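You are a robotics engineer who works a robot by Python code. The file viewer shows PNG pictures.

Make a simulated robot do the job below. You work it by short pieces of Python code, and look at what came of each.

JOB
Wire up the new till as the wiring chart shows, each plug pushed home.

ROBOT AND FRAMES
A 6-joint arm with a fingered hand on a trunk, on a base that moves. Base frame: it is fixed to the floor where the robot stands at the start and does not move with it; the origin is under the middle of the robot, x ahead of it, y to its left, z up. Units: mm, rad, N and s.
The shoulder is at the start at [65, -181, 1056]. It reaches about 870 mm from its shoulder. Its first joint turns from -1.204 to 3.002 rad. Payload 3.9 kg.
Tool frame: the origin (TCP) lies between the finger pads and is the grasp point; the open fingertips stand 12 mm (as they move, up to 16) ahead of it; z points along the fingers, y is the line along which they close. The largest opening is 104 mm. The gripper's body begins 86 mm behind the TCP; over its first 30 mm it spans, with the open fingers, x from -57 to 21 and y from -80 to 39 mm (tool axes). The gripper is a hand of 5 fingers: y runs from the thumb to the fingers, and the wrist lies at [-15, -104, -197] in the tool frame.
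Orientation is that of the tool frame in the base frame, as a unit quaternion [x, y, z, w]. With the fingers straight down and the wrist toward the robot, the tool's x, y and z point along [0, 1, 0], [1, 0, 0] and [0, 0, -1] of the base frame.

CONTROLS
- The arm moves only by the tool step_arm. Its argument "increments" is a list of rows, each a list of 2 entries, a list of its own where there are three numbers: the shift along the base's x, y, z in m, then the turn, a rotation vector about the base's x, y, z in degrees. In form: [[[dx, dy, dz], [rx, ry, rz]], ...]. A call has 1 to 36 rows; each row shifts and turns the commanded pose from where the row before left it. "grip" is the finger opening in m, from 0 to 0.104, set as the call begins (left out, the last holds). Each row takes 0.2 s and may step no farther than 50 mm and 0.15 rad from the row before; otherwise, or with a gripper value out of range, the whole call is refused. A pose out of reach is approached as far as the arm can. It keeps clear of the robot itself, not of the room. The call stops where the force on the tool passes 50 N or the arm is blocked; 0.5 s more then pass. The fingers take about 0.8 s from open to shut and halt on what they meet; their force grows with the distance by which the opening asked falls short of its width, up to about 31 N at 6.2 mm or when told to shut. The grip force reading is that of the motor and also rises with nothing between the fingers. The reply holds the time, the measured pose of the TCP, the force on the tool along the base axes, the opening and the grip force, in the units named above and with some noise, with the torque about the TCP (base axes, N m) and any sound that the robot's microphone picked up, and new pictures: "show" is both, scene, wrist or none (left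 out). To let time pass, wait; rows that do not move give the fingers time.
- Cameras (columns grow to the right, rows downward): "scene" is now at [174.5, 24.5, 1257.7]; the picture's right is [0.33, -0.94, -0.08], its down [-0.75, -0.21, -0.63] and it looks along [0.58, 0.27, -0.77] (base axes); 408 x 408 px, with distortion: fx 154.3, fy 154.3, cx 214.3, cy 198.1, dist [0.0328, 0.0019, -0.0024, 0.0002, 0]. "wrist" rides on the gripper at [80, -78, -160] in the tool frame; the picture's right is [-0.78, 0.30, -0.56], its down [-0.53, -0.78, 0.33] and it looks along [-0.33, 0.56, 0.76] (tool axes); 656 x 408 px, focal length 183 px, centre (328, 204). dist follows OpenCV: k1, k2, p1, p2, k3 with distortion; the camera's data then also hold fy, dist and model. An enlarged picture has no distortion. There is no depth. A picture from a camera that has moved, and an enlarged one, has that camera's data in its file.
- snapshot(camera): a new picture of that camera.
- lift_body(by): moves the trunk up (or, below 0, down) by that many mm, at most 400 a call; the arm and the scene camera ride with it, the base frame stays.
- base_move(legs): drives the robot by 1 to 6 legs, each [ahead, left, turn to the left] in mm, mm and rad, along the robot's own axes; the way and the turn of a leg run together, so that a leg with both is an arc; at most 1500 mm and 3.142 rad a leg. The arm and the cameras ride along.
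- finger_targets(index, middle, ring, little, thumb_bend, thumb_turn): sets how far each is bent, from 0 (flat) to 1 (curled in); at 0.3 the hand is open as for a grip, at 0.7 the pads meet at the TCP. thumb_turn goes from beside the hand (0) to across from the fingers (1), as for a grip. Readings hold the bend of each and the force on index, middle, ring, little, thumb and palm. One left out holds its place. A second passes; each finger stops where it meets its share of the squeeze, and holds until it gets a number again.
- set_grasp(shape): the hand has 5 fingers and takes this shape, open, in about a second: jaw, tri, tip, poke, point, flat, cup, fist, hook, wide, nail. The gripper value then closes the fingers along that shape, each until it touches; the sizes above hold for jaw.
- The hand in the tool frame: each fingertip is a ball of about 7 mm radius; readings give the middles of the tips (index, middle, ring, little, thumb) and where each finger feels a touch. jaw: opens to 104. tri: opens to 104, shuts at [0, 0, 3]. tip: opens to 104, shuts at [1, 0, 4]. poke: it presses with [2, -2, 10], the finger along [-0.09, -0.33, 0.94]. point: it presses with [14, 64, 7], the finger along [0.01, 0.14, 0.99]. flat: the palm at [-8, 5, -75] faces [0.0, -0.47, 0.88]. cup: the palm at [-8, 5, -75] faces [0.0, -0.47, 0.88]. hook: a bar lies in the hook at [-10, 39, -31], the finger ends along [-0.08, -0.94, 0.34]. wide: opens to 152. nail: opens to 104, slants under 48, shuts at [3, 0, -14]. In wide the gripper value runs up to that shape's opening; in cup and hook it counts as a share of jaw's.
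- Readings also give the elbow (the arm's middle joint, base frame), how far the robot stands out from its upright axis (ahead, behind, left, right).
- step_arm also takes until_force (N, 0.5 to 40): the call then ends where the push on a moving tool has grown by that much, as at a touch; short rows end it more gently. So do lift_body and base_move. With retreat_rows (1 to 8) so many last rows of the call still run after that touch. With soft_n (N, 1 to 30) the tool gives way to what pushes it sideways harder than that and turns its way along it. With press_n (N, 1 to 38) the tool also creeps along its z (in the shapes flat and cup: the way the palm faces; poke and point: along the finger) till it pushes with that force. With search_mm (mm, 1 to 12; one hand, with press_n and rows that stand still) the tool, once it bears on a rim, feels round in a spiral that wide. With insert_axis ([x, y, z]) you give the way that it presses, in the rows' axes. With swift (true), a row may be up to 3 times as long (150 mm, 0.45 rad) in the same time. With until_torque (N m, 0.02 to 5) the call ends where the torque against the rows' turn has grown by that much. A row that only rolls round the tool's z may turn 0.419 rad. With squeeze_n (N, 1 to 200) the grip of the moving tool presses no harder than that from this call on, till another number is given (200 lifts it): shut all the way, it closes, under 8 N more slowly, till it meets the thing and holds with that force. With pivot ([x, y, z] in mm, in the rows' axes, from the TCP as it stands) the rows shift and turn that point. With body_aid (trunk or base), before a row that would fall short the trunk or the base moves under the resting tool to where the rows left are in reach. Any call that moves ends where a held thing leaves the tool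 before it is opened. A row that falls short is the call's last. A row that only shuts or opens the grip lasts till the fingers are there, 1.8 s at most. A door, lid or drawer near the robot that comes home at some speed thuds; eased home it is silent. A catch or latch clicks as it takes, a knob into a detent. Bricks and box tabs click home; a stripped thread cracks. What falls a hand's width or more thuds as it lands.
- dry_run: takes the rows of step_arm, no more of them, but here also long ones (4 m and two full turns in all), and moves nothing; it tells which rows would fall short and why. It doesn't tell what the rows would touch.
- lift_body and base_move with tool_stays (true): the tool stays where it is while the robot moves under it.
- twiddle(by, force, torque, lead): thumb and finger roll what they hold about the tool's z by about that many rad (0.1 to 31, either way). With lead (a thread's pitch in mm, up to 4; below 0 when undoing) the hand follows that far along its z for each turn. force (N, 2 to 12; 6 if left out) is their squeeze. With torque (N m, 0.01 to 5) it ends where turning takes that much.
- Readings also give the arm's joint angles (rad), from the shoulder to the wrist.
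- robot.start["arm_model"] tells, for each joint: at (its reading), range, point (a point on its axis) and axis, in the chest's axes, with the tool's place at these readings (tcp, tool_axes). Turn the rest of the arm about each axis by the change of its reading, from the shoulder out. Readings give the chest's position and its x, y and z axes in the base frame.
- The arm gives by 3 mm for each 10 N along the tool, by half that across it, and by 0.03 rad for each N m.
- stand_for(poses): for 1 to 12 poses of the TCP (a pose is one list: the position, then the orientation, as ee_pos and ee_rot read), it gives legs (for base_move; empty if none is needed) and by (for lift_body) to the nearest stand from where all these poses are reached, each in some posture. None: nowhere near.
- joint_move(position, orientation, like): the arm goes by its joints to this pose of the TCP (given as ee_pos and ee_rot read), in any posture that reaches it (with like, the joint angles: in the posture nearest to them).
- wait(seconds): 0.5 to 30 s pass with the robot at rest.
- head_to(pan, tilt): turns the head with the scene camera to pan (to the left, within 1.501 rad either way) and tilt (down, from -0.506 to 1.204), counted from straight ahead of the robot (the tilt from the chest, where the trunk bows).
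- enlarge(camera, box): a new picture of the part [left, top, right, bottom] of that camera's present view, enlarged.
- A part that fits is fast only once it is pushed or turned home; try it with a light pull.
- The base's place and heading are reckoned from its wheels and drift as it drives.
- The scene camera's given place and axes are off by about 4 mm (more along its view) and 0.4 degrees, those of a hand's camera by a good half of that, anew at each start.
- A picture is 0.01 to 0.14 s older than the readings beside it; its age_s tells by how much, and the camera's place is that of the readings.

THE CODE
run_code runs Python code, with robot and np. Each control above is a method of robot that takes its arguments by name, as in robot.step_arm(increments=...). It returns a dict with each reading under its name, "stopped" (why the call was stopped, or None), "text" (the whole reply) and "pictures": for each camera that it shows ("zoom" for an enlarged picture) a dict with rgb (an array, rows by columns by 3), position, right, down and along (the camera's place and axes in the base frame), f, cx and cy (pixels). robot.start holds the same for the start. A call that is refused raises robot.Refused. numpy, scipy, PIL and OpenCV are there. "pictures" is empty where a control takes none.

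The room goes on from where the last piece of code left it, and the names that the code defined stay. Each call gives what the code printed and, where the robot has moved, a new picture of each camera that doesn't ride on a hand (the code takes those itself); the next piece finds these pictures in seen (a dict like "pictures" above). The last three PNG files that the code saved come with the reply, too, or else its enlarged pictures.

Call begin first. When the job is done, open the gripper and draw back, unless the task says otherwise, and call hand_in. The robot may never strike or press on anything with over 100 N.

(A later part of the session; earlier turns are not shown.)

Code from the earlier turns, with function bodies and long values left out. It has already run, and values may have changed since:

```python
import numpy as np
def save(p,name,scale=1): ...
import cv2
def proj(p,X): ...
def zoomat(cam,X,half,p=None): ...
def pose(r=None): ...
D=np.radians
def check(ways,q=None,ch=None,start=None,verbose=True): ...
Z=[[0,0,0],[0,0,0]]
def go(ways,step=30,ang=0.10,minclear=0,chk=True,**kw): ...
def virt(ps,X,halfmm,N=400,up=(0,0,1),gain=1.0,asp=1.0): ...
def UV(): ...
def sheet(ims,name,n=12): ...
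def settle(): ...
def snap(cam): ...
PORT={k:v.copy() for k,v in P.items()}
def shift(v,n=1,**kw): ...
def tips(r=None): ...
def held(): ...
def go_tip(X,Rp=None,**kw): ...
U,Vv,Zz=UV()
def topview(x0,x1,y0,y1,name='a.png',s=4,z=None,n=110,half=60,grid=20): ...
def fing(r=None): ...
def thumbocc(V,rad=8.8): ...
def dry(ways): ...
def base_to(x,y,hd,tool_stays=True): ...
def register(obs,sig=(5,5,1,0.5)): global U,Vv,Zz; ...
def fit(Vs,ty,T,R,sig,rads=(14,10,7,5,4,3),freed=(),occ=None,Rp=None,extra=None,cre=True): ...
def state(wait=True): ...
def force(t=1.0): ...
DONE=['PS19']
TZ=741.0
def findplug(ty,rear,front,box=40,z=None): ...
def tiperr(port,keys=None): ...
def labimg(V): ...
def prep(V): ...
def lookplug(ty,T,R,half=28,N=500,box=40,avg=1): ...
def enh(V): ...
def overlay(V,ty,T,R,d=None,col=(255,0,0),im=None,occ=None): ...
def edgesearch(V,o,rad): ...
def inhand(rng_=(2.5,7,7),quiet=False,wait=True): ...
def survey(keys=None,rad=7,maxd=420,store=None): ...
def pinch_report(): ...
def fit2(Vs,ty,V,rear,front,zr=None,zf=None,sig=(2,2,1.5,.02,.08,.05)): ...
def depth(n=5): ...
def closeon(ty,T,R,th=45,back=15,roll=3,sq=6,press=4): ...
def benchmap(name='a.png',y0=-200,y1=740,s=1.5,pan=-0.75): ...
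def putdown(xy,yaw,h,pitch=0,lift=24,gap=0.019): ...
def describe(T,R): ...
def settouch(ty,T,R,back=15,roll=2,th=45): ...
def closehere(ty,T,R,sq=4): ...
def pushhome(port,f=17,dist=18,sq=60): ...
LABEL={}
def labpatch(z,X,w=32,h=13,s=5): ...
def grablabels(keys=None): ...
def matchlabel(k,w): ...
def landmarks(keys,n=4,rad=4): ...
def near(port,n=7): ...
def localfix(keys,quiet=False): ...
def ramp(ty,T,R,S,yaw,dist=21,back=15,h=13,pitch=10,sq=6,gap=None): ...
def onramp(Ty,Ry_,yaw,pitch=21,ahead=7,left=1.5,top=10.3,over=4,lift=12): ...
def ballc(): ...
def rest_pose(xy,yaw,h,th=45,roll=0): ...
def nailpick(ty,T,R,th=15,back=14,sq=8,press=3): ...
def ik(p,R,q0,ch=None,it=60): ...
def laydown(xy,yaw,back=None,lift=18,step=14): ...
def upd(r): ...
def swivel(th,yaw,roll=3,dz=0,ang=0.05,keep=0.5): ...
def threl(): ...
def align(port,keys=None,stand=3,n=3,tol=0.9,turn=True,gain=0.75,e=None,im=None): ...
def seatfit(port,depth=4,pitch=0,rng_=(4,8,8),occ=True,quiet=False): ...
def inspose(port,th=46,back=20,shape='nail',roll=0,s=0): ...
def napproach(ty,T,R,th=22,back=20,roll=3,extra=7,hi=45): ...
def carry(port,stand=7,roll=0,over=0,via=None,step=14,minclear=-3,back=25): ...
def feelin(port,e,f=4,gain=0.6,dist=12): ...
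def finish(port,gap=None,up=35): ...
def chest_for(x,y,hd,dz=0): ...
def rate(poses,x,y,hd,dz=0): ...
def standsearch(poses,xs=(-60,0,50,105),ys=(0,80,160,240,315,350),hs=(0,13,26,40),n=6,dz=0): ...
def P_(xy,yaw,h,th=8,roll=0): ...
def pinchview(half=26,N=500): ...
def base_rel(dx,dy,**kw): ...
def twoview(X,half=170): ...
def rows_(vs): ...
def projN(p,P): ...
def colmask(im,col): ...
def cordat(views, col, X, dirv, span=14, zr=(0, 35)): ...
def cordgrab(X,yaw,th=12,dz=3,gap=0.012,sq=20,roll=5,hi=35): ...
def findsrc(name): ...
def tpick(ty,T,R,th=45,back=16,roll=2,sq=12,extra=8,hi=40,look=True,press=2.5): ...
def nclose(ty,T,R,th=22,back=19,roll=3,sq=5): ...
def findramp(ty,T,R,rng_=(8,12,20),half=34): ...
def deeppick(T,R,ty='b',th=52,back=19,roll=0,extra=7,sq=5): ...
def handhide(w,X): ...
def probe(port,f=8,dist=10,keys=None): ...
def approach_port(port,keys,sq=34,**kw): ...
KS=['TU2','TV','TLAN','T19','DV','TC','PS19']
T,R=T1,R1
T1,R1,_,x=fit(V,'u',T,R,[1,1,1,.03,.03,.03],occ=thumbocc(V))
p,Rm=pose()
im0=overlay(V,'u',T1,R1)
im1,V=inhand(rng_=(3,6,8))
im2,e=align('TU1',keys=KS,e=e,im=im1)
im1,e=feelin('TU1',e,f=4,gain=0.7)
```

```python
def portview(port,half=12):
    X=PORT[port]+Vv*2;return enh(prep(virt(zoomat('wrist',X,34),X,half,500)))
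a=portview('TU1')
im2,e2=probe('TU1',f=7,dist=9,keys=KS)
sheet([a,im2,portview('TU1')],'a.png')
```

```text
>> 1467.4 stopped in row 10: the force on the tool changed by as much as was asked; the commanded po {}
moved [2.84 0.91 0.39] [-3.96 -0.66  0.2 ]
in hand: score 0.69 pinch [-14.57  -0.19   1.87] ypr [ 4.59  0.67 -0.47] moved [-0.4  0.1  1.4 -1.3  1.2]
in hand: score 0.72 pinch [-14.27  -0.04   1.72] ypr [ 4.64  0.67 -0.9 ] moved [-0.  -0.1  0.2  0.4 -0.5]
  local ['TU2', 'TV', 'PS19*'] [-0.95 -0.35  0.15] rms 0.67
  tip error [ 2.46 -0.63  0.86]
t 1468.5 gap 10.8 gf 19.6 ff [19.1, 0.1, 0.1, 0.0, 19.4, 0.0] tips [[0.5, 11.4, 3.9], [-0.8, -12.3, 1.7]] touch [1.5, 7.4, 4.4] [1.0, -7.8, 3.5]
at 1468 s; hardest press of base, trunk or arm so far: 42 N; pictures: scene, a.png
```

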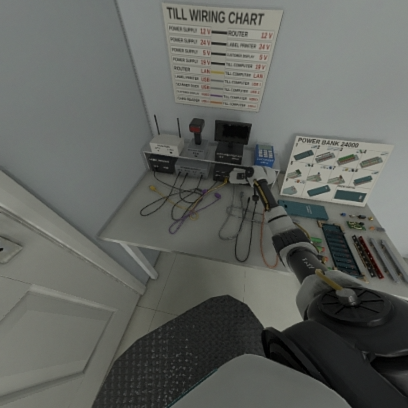

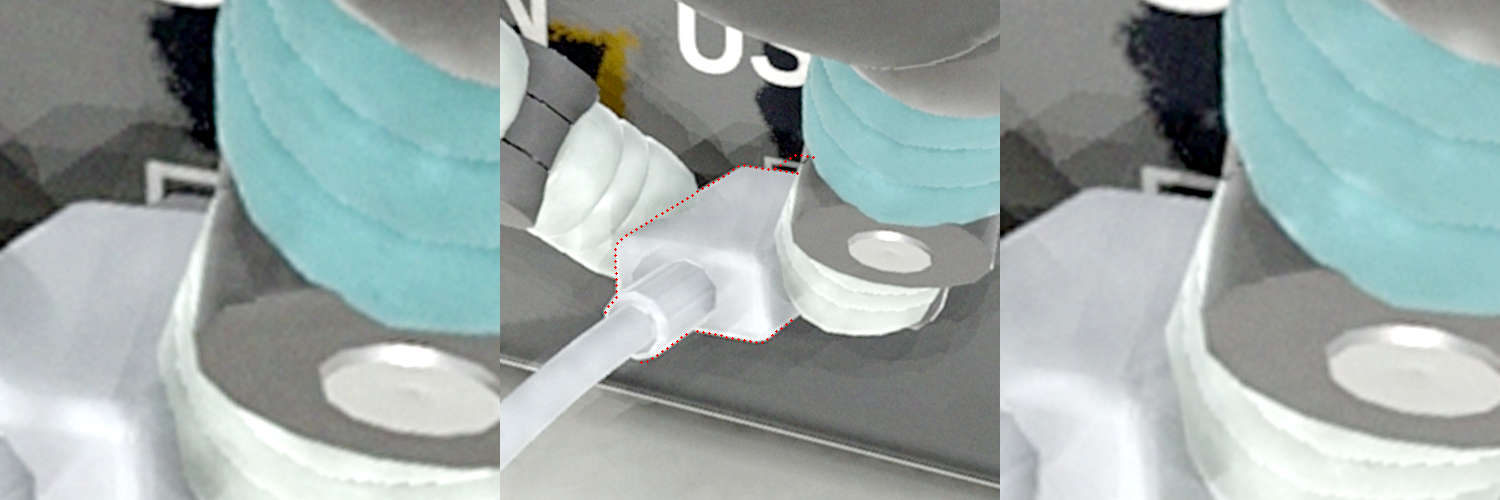

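```python
ok,im1,e=pushhome('TU1',f=15,dist=18,sq=24);print(ok)
sheet([im1,portview('TU1',20)],'a.png')
```

```text
t 1469.1 gap 10.8 gf 24.1 ff [22.0, 0.0, 0.0, 0.0, 22.3, 0.1] tips [[0.5, 11.4, 3.9], [1.4, -11.9, 1.9]] touch [0.5, 8.2, 3.4] [0.1, -8.8, 3.1]
  >> 1472.6 stopped in row 15: the force on the tool changed by as much as was asked; the commanded po {'heard': 'snap'}
F [-6.8, -1.4, 2.1]
t 1472.6 gap 10.7 gf 24.0 ff [23.3, 0.0, 0.0, 0.0, 24.0, 0.0] tips [[0.5, 11.4, 3.9], [3.3, -12.2, 2.3]] touch [0.7, 7.7, 3.6] [2.4, -7.8, 3.1]
in hand: score 0.66 pinch [-14.2   -0.11   0.81] ypr [ 1.82 -2.13  2.42] moved [-1.3  1.4 -2.6 -2.8  2.4]
in hand: score 0.66 pinch [-14.14  -0.08   0.79] ypr [ 1.81 -2.04  2.66] moved [ 0.1 -0.  -0.1 -0.3  0.6]
  local ['TU2', 'TV', 'T19*', 'PS19*'] [-0.25 -0.46  0.41] rms 0.58
  tip error [ 7.43 -0.81  0.84]
  force [-7.05 -0.45  1.24]
True
at 1473 s; hardest press of base, trunk or arm so far: 42 N; pictures: scene, a.png
```

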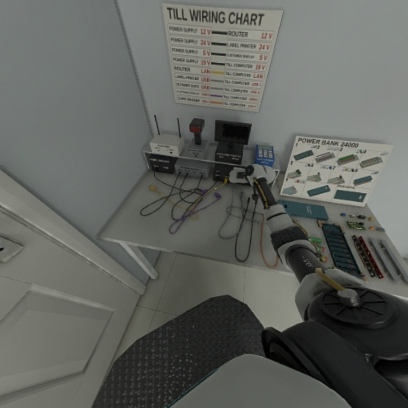

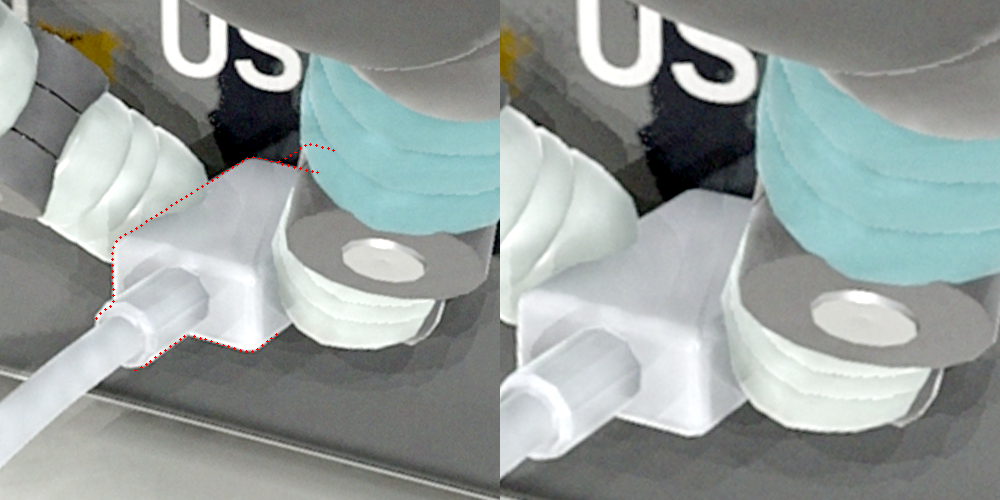

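```python
ims=finish('TU1');sheet(ims,'a.png')
go([P_((770,200),3,70,th=42)],minclear=8);settle();state();grablabels();print(list(LABEL))
topview(600,820,-40,200,'c.png',s=3.5,z=TZ+4)
go([P_((740,60),-5,140,th=30)],minclear=8);settle();state()
benchmap('b.png',y0=-200,y1=600,s=1.7,pan=-0.55)
```

```text
unloaded [-0.87  0.7  -1.55]
too few
['PUSB', 'PS12', 'PS24', 'PS5', 'P24', 'R12', 'RLAN', 'PS19', 'T19', 'TLAN', 'TU1', 'DV']
IK fail at [738.76  60.11 884.55] [-0.19  1.47  0.    1.91  1.2  -0.51 -0.56] None
Traceback (most recent call last):
  File "code231", line 5, in <module>
    go([P_((740,60),-5,140,th=30)],minclear=8);settle();state()
    ~~^^^^^^^^^^^^^^^^^^^^^^^^^^^^^^^^^^^^^^^^
  File "code14", line 55, in go
    check(ways);raise RuntimeError('check failed')
                ^^^^^^^^^^^^^^^^^^^^^^^^^^^^^^^^^^
RuntimeError: check failed
at 1481 s; hardest press of base, trunk or arm so far: 42 N; pictures: scene, a.png, c.png
```

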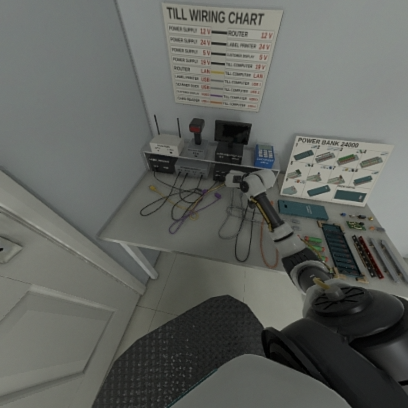

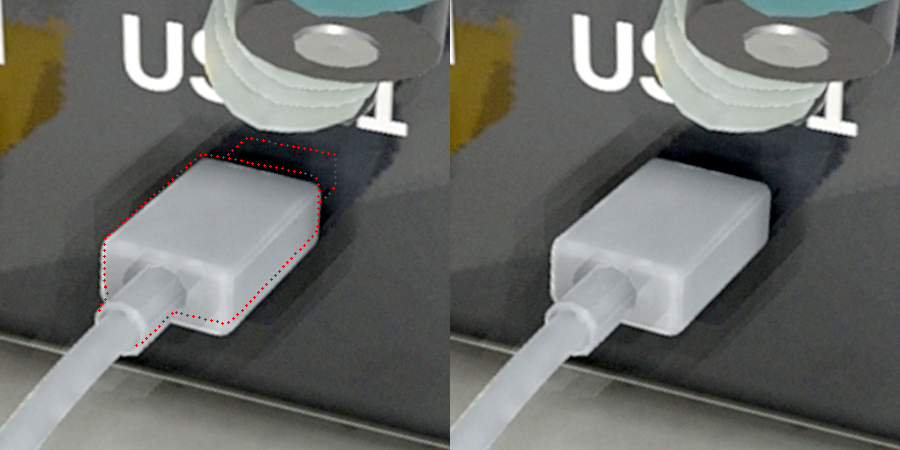

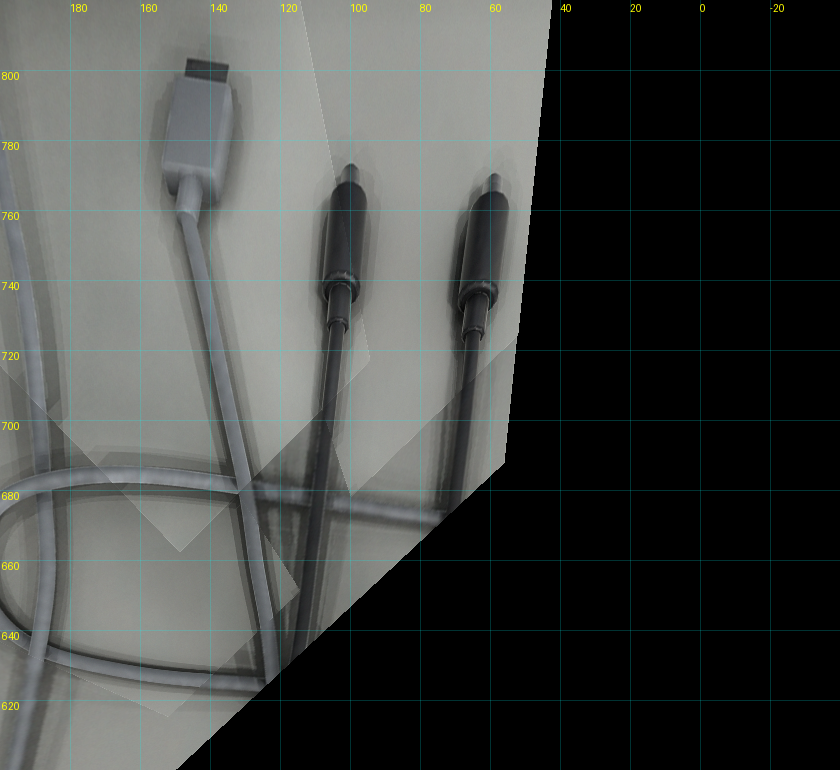

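```python
HP=np.array([(306,245),(318,220),(343,188),(363,168),(390,165),(432,192),(492,239),(656,262),(656,408),(467,408),(425,337),(383,276),(345,284),(309,265)],np.float32)
def handhide(w,X):
    u,v=proj(w,X);return cv2.pointPolygonTest(HP,(float(u),float(v)),True)>-3 or not(12<u<644 and 12<v<400) or (X-w['position'])@w['along']<30
state();grablabels();print(list(LABEL))
for yw in (-56,-40):
    poses=[P_((740,422),yw,14,th=18),P_((685,625),10,24,th=20)]
    o=standsearch(poses,xs=(0,50,105),ys=(260,300,340),hs=(20,30,43),n=6)
```

```text
['TU2', 'TV'] [-0.72 -0.14 -0.7 ] 0.5081167364116936
['PUSB', 'PS12', 'PS24', 'PS5', 'P24', 'R12', 'RLAN', 'PS19', 'T19', 'TLAN', 'TU1', 'DV', 'TU2', 'TV']
[(np.float64(0.16), 0, 340, 43), (np.float64(0.11), 50, 340, 43), (np.float64(0.1), 0, 300, 43), (np.float64(0.04), 50, 300, 43), (np.float64(0.04), 0, 260, 43), (np.float64(0.03), 105, 340, 43)]
[(np.float64(0.16), 0, 340, 43), (np.float64(0.11), 50, 340, 43), (np.float64(0.1), 0, 300, 43), (np.float64(0.04), 50, 300, 43), (np.float64(0.04), 0, 260, 43), (np.float64(0.03), 105, 340, 43)]
at 1482 s; hardest press of base, trunk or arm so far: 42 N; pictures: scene, 3746_zoom.png, 3747_zoom.png, 3748_zoom.png
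```

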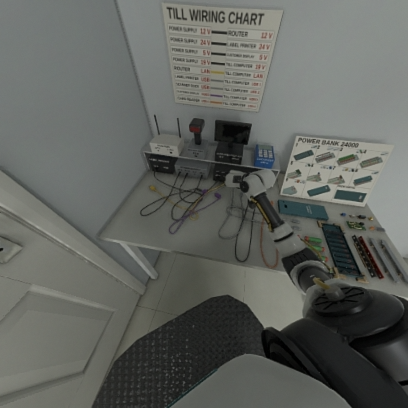

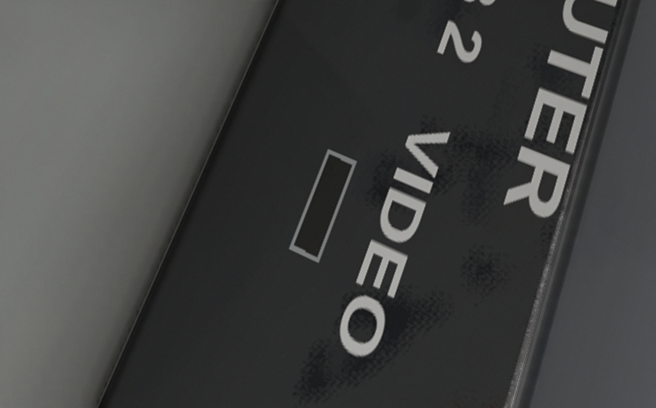

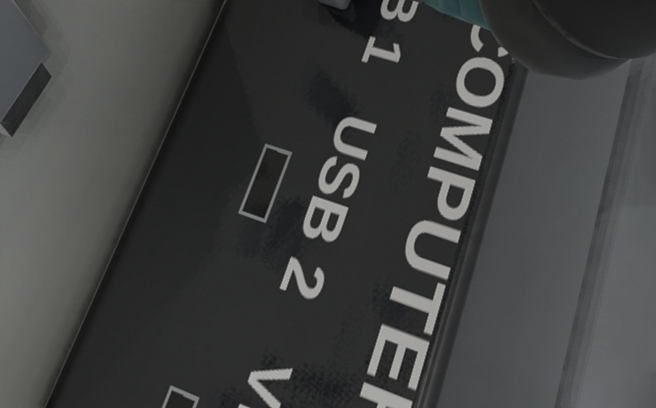

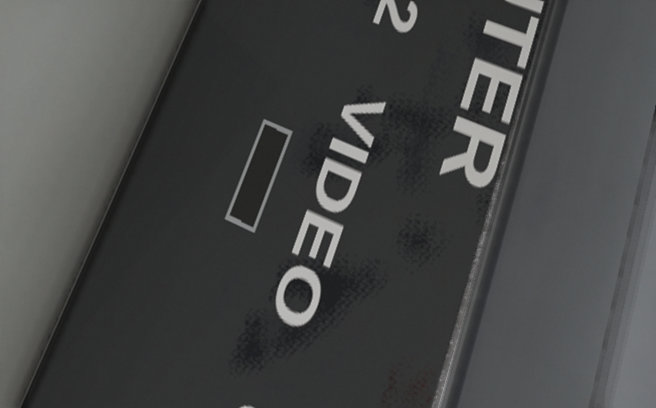

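```python
go([P_((735,215),3,110,th=30)],minclear=8)
base_to(45,325,45,tool_stays=False);state()
upd(robot.set_grasp(shape='nail'));upd(robot.step_arm(increments=[Z],grip=0.012))
X=np.array([738,425,TZ+12.])
go([P_((720,500),5,85,th=22)],minclear=8);settle();state();v1=zoomat('wrist',X,36)
ob=[];survey(keys=[k for k in PORT if k not in DONE],store=ob,maxd=480,rad=9)
topview(640,820,320,540,'b.png',s=4,z=TZ+10)
ways=[P_((725,420),-40,65,th=18)];print(dry(ways).split('\n')[0]);go(ways,minclear=8);settle();state();v2=zoomat('wrist',X,36)
survey(keys=[k for k in PORT if k not in DONE],store=ob,maxd=480,rad=9);register(ob)
dv=np.array([np.cos(D(-56)),np.sin(D(-56)),0])
for s in (-12,0,10): print(s,cordat([v1,v2],'k',X+dv*s,dv,span=8,zr=(2,25)))
sheet([v1['rgb'],v2['rgb']],'a.png')
```

```text
[49.5, 333.2, 0.782] [0.454, 0.597, 0.0, 1.812, 0.82, -1.323, -0.955] [422.9, 182.8, 905.7] [718.7, 474.2, 854.9]
every row is in reach
register [-2.4  -3.1   0.15 -0.43] rms 0.6018382390710205 5
-12 (array([724.66, 430.47, 750.5 ]), np.float64(0.38778349328012074))
0 (array([735.93, 423.6 , 743.  ]), np.float64(0.25154736196920924))
10 (array([741.52, 415.31, 743.25]), np.float64(0.49522491261283913))
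at 1494 s; hardest press of base, trunk or arm so far: 42 N; pictures: scene, b.png, a.png
```

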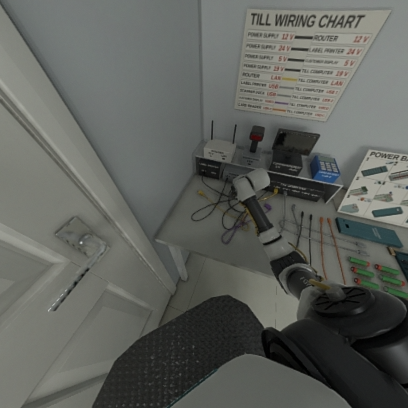

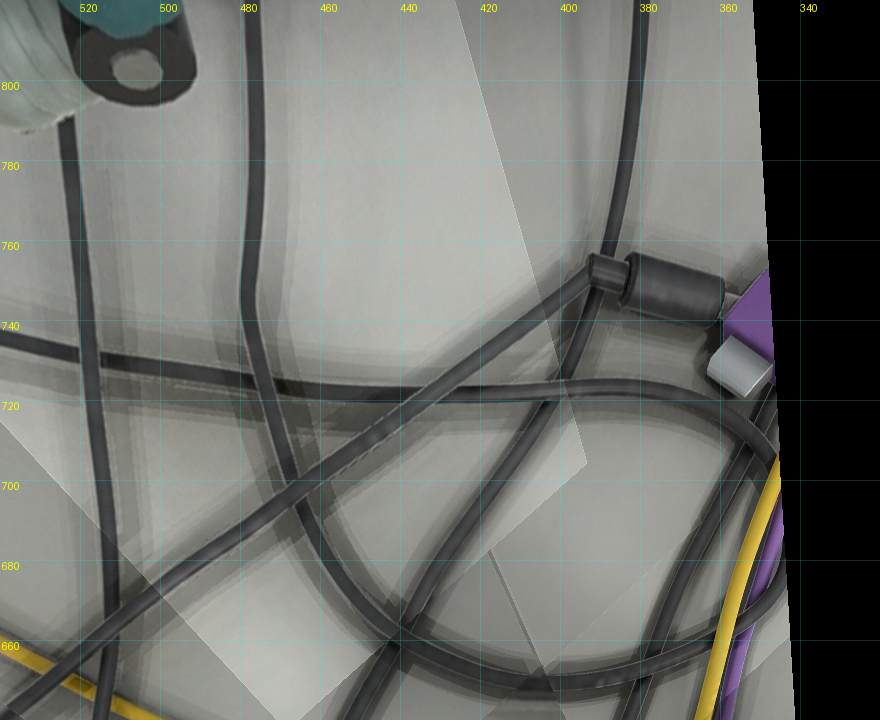

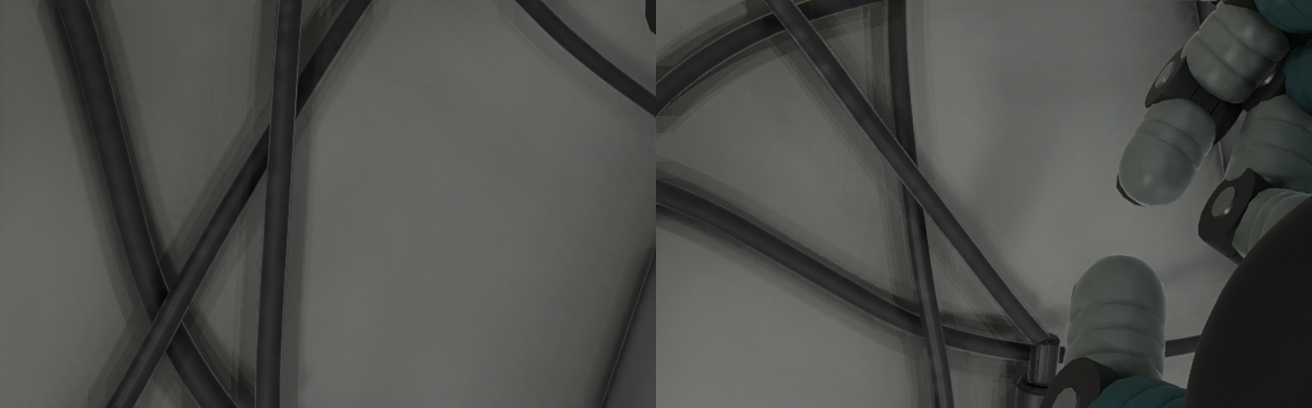

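```python
def rayv(v,u,w_): d=v['along']+v['right']*(u-v['cx'])/v['f']+v['down']*(w_-v['cy'])/v['f'];return d/np.linalg.norm(d)
def onplane(v1,a1,b1,v2,pts):
    n=np.cross(rayv(v1,*a1),rayv(v1,*b1));out=[]
    for q in pts:
        d=rayv(v2,*q);out.append(v2['position']+d*((v1['position']-v2['position'])@n)/(d@n))
    return np.array(out)
L=onplane(v1,(285,100),(270,380),v2,[(225,147),(275,208),(330,276),(375,330)]);print(L,L[:,2]-TZ)
```

```text
[[745.28 441.22 710.67]
 [751.29 424.59 719.44]
 [760.86 405.87 725.52]
 [763.05 392.04 736.6 ]] [-30.33 -21.56 -15.48  -4.4 ]
at 1494 s; hardest press of base, trunk or arm so far: 42 N; pictures: none, as the robot has not moved
```

```python
def meet(p1,d1,p2,d2):
    d1=d1/np.linalg.norm(d1);d2=d2/np.linalg.norm(d2);t=np.linalg.lstsq(np.c_[d1,-d2],p2-p1,rcond=None)[0];a,b=p1+d1*t[0],p2+d2*t[1];return (a+b)/2,np.linalg.norm(a-b)
A=meet(v1['position'],np.array([752.5,392,TZ+10])-v1['position'],v2['position'],rayv(v2,388,343));B=meet(v1['position'],rayv(v1,280,125),v2['position'],rayv(v2,256,184));print(A,B)
Xc=A[0]+(B[0]-A[0])*0.42;print(Xc,np.degrees(np.arctan2(*(A[0]-B[0])[1::-1])))
```

```text
(array([750.89, 392.1 , 752.81]), np.float64(0.2708278448648355)) (array([721.49, 431.76, 750.59]), np.float64(0.6056558831273086))
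[738.54 408.76 751.88] -53.45682748779305
at 1494 s; hardest press of base, trunk or arm so far: 42 N; pictures: none, as the robot has not moved
```

```python
im0=cordgrab(np.array([738,409.8,TZ+10.8]),-48,th=16,dz=4)
go([P_((730,425),-45,40,th=16,roll=5),P_((715,470),-25,72,th=16,roll=5),P_((700,570),5,72,th=18,roll=5)],step=14,minclear=3,until_force=3);state()
im1=pinchview(45)
Ty,Ry_,im2=findplug('l',(682,612),(694,636))
sheet([im0,im1,cv2.resize(im2,(500,500))],'a.png');save(snap('wrist'),'w.png',1.5)
```

```text
t 1499.6 gap 0.0 gf 19.7 ff [0.0, 0.0, 0.0, 0.0, 0.0, 0.0] tips [[4.8, 4.8, -13.0], [1.8, -7.8, -14.9]] touch None None
plug [692.11 637.09 747.26] yaw 69.4 [ 0.75  0.11 -0.   -0.   -0.    0.1 ]
at 1508 s; hardest press of base, trunk or arm so far: 42 N; pictures: scene, a.png, w.png
```

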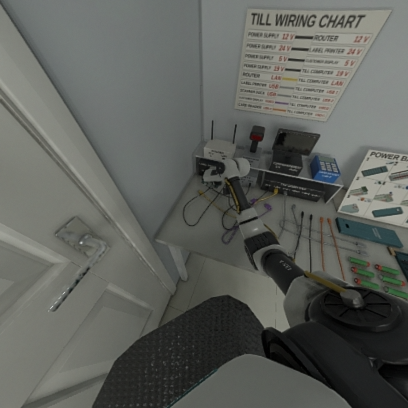

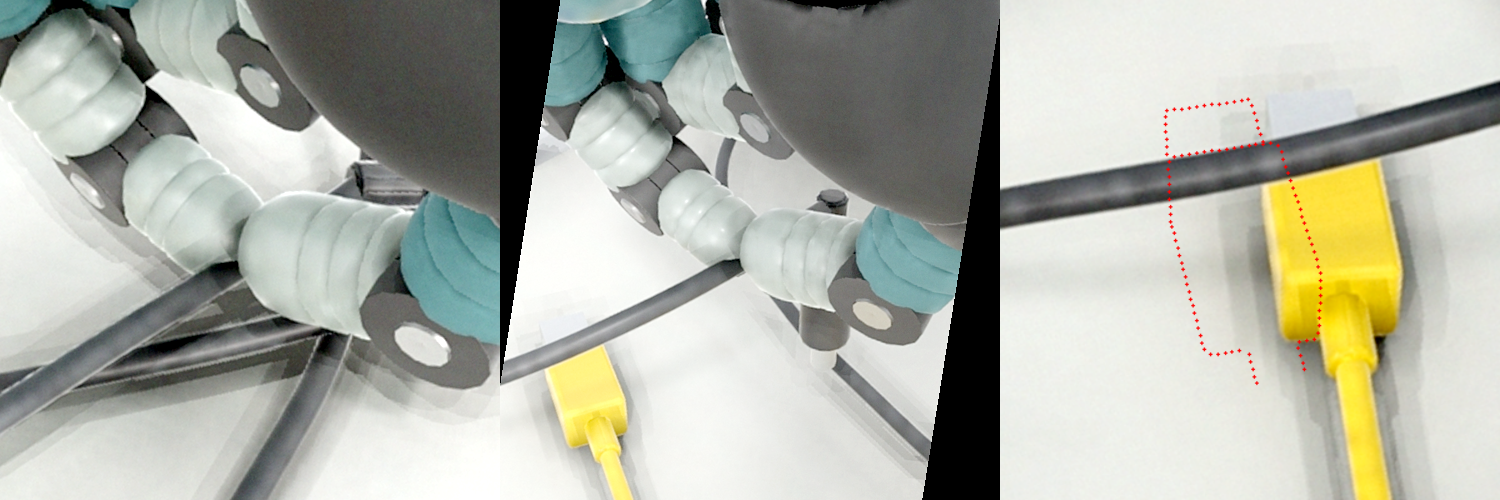

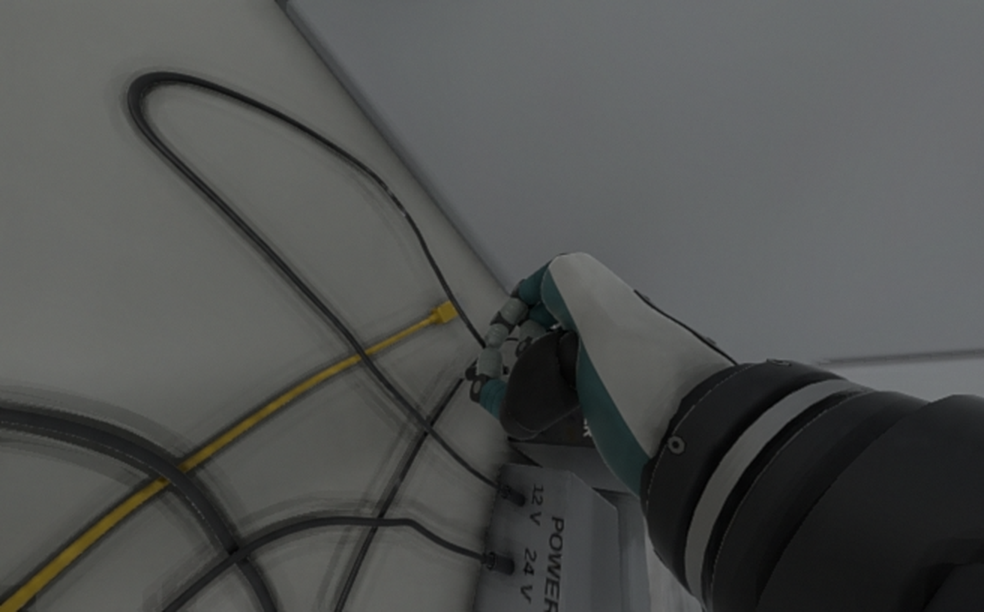

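```python
Ty,Ry_,im2=findplug('l',(694,610),(705,634));cy_=Ty-Ry_[:,0]*13;print(cy_)
a=np.array([np.cos(D(-20)),np.sin(D(-20))]);edge=cy_[:2]+a*7.5;ne=edge+a*0;hold_end=ne-a*23
ways=[P_(hold_end+a*31,-10,72,th=20,roll=5),P_(hold_end+a*31,-15,52,th=20,roll=5),P_(hold_end+a*14,-18,47,th=20,roll=5),P_(hold_end,-20,38,th=20,roll=5),P_(hold_end,-20,25,th=20,roll=5)]
print(dry(ways).split('\n')[0],check(ways))
go(ways,step=6,minclear=3,until_force=2.5);state()
sheet([cv2.resize(im2,(500,500)),pinchview(50)],'a.png');S=snap('scene');save(zoomat('scene',[710,620,750],20,S),'b.png',1.5)
```

```text
plug [703.85 632.26 747.64] yaw 63.1 [-1.74  1.11  0.08  0.   -0.02 -0.04]
[697.98 620.67 747.44]
check: clear (18.6, 'hand8', 'table') margin 0.41 q6 1.05 q [ 0.63  0.01  0.    1.33  0.06 -1.05 -0.55]
every row is in reach ((18.6, 'hand8', 'table'), np.float64(0.41316699974650506), array([ 0.63,  0.01,  0.  ,  1.33,  0.06, -1.05, -0.55]))
at 1514 s; hardest press of base, trunk or arm so far: 42 N; pictures: scene, a.png, b.png
```

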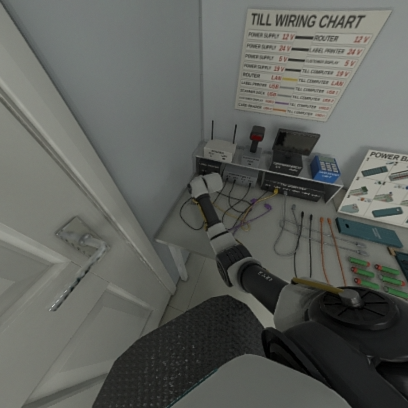

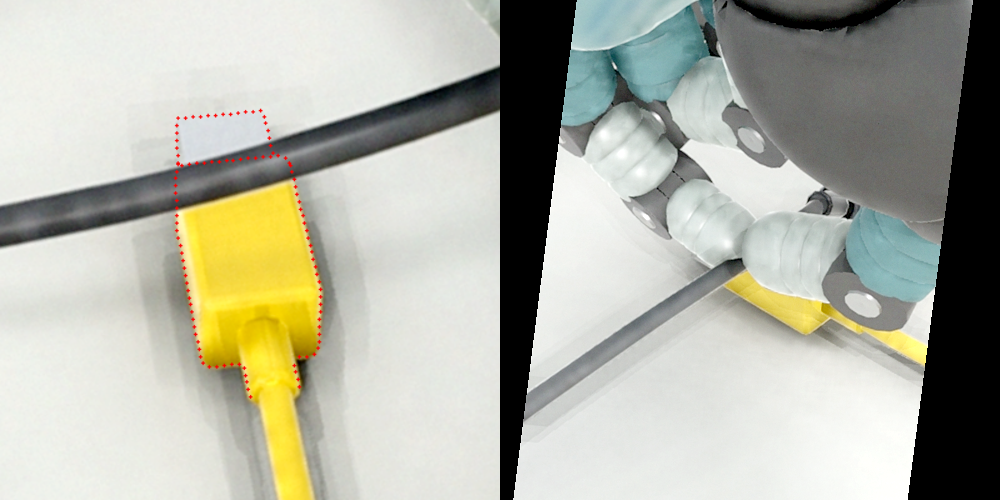

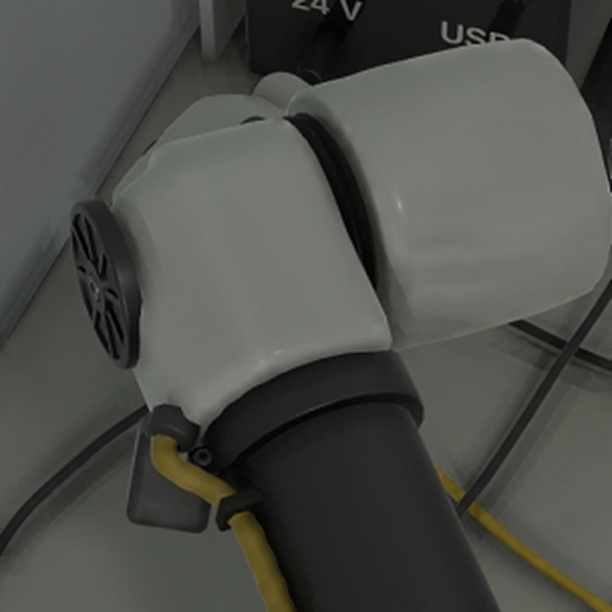

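```python
shift([0,0,-4],3,until_force=1.5);upd(robot.step_arm(increments=[Z]*3,grip=0.012));shift([0,0,18],2)
go([P_((700,630),-5,65,th=25)],minclear=5);settle();state()
topview(660,800,550,690,'b.png',s=5,z=TZ+8);save(snap('wrist'),'w.png',1.5)
```

```text
at 1519 s; hardest press of base, trunk or arm so far: 42 N; pictures: scene, b.png, w.png
```

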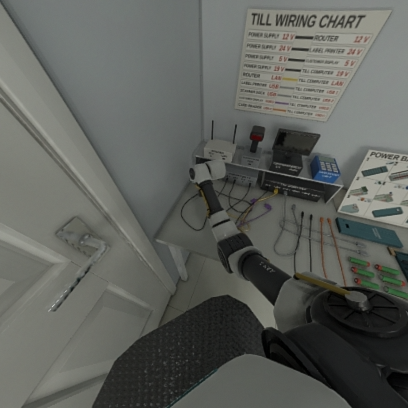

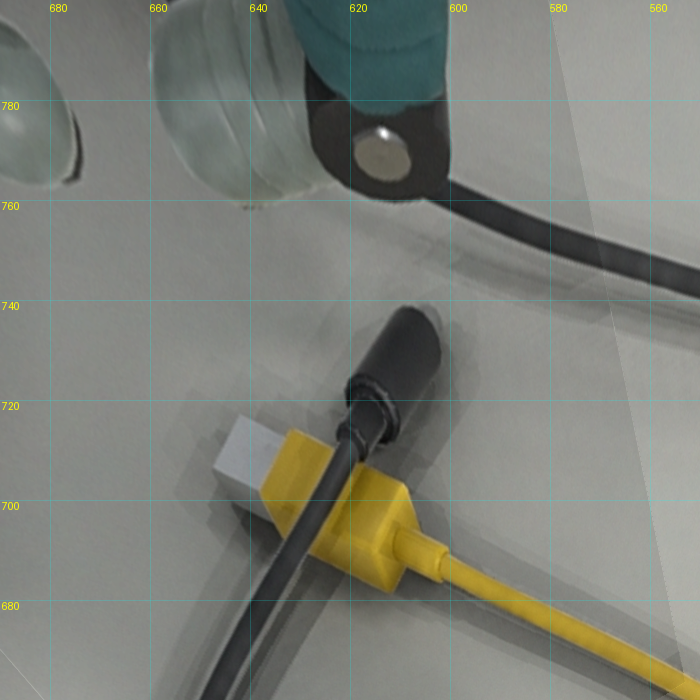

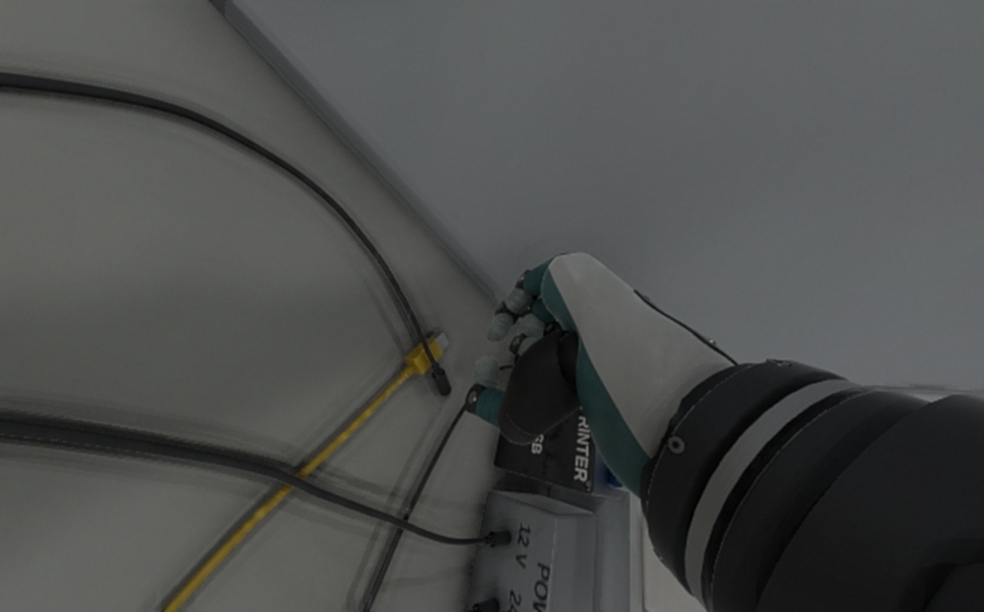

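```python
go([P_((680,520),0,120,th=22)],minclear=8)
base_to(50,40,38,tool_stays=False);state()
ways=[P_((715,135),0,65,th=22)];print(dry(ways).split('\n')[0]);go(ways,minclear=8);settle();state()
ob=[];survey(keys=[k for k in PORT if k not in DONE],store=ob,maxd=480,rad=12);print([o[0] for o in ob])
topview(600,820,0,220,'b.png',s=4,z=TZ+3.5)
go([P_((740,60),0,90,th=35)],minclear=8);settle();state();survey(keys=[k for k in PORT if k not in DONE],store=ob,maxd=480,rad=12);print([o[0] for o in ob])
register(ob,sig=(8,8,1,0.8));grablabels()
benchmap('c.png',y0=-200,y1=600,s=1.7,pan=-0.45)
```

```text
[50.1, 37.4, 0.665] [0.552, 0.354, 0.0, 1.787, 0.557, -1.494, -0.782] [387.1, -72.4, 885.9] [703.1, 154.6, 849.3]
every row is in reach
['PS5', 'TV', 'TC', 'SUSB']
['PS5', 'TV', 'TC', 'SUSB']
register [-0.1   2.12  0.78  0.16] rms 0.1795018964302024 4
too few
at 1530 s; hardest press of base, trunk or arm so far: 42 N; pictures: scene, b.png, c.png
```

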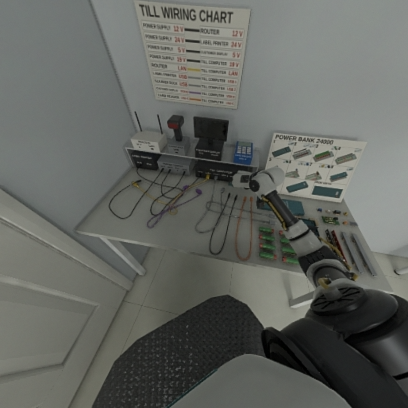

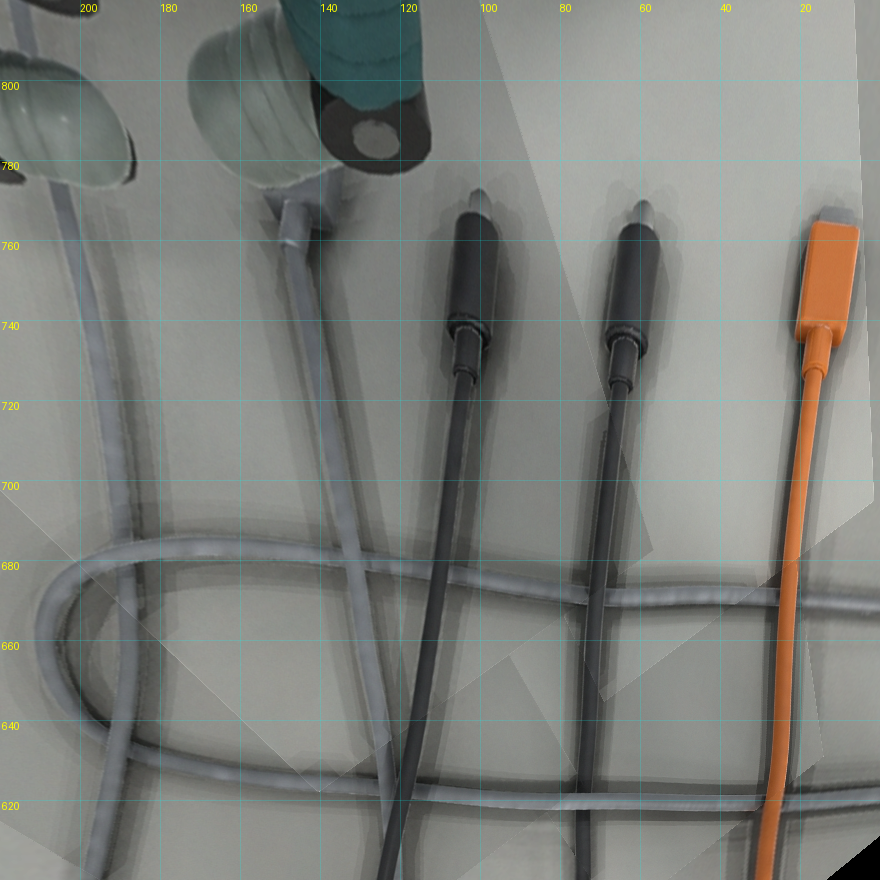

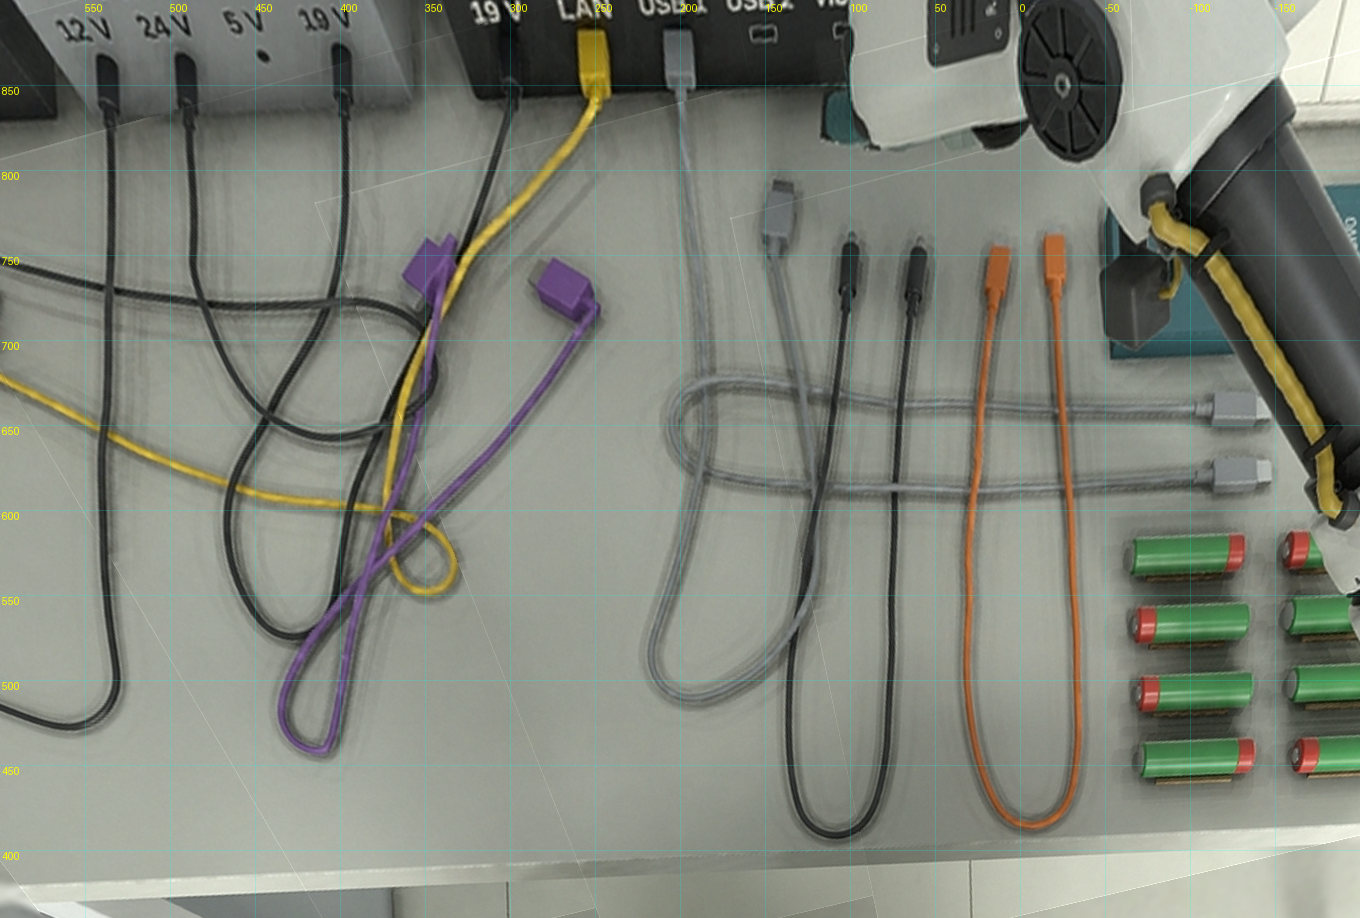

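```python
im0=cordgrab(np.array([703,106.6,TZ+3.]),-5,th=14,dz=4)
shift([0,0,25],3);state();im1=pinchview(45)
go([P_((690,150),5,80,th=16,roll=5),P_((680,230),15,85,th=16,roll=5)],step=14,minclear=3,until_force=3);state()
sheet([im0,im1,pinchview(45)],'a.png')
benchmap('c.png',y0=-200,y1=600,s=1.7,pan=-0.45)
```

```text
>> 1536.0 stopped in row 7: the force on the tool changed by as much as was asked; the commanded pos {}
t 1541.5 gap 0.0 gf 9.2 ff [0.1, 0.0, 0.1, 0.1, 0.0, 0.0] tips [[4.1, 4.1, -13.6], [3.5, -9.9, -15.4]] touch None None
at 1551 s; hardest press of base, trunk or arm so far: 42 N; pictures: scene, a.png, c.png
```

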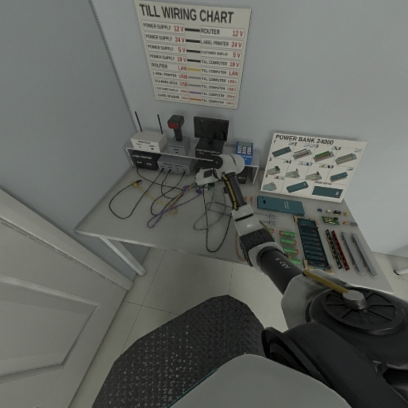

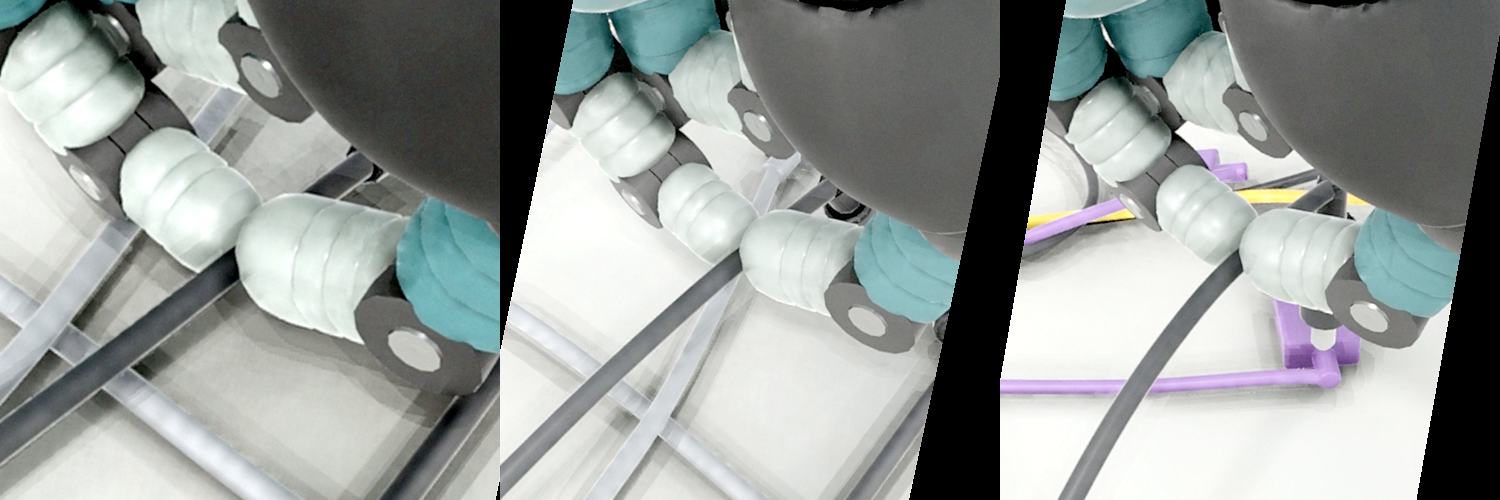

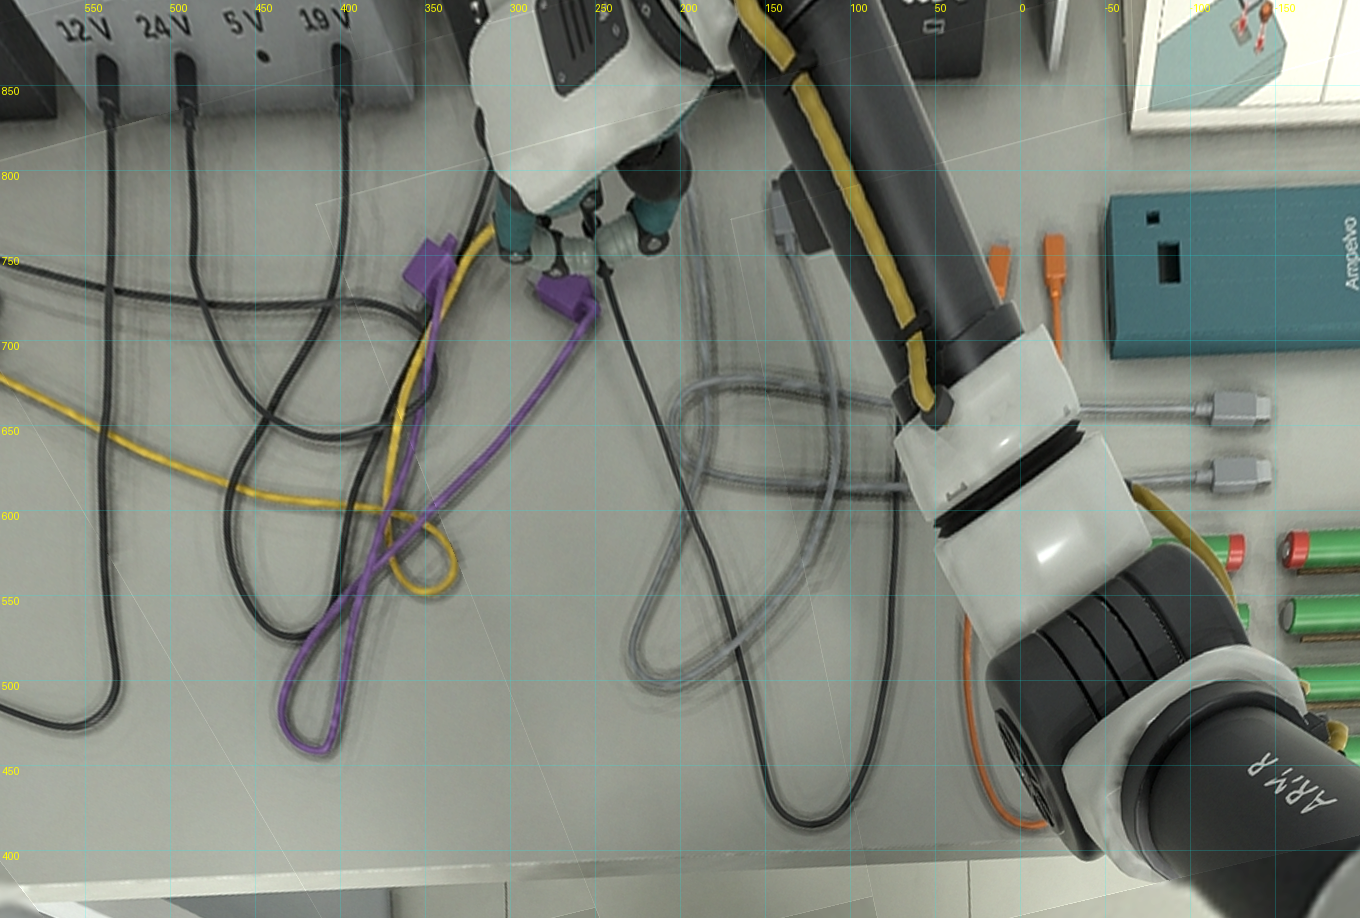

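```python
base_rel(15,185,until_force=3);state();print(force(0.6))
sheet([pinchview(50)],'a.png')
benchmap('c.png',y0=-200,y1=600,s=1.7,pan=-0.65)
topview(640,840,340,520,'b.png',s=4,z=TZ+8)
```

```text
[63.6, 221.4, 0.667] [705.2, 414.6, 813.0] [-0.2, -0.2, -0.2]
[ 0.09 -0.27 -0.22]
at 1558 s; hardest press of base, trunk or arm so far: 42 N; pictures: scene, a.png, c.png, b.png
```

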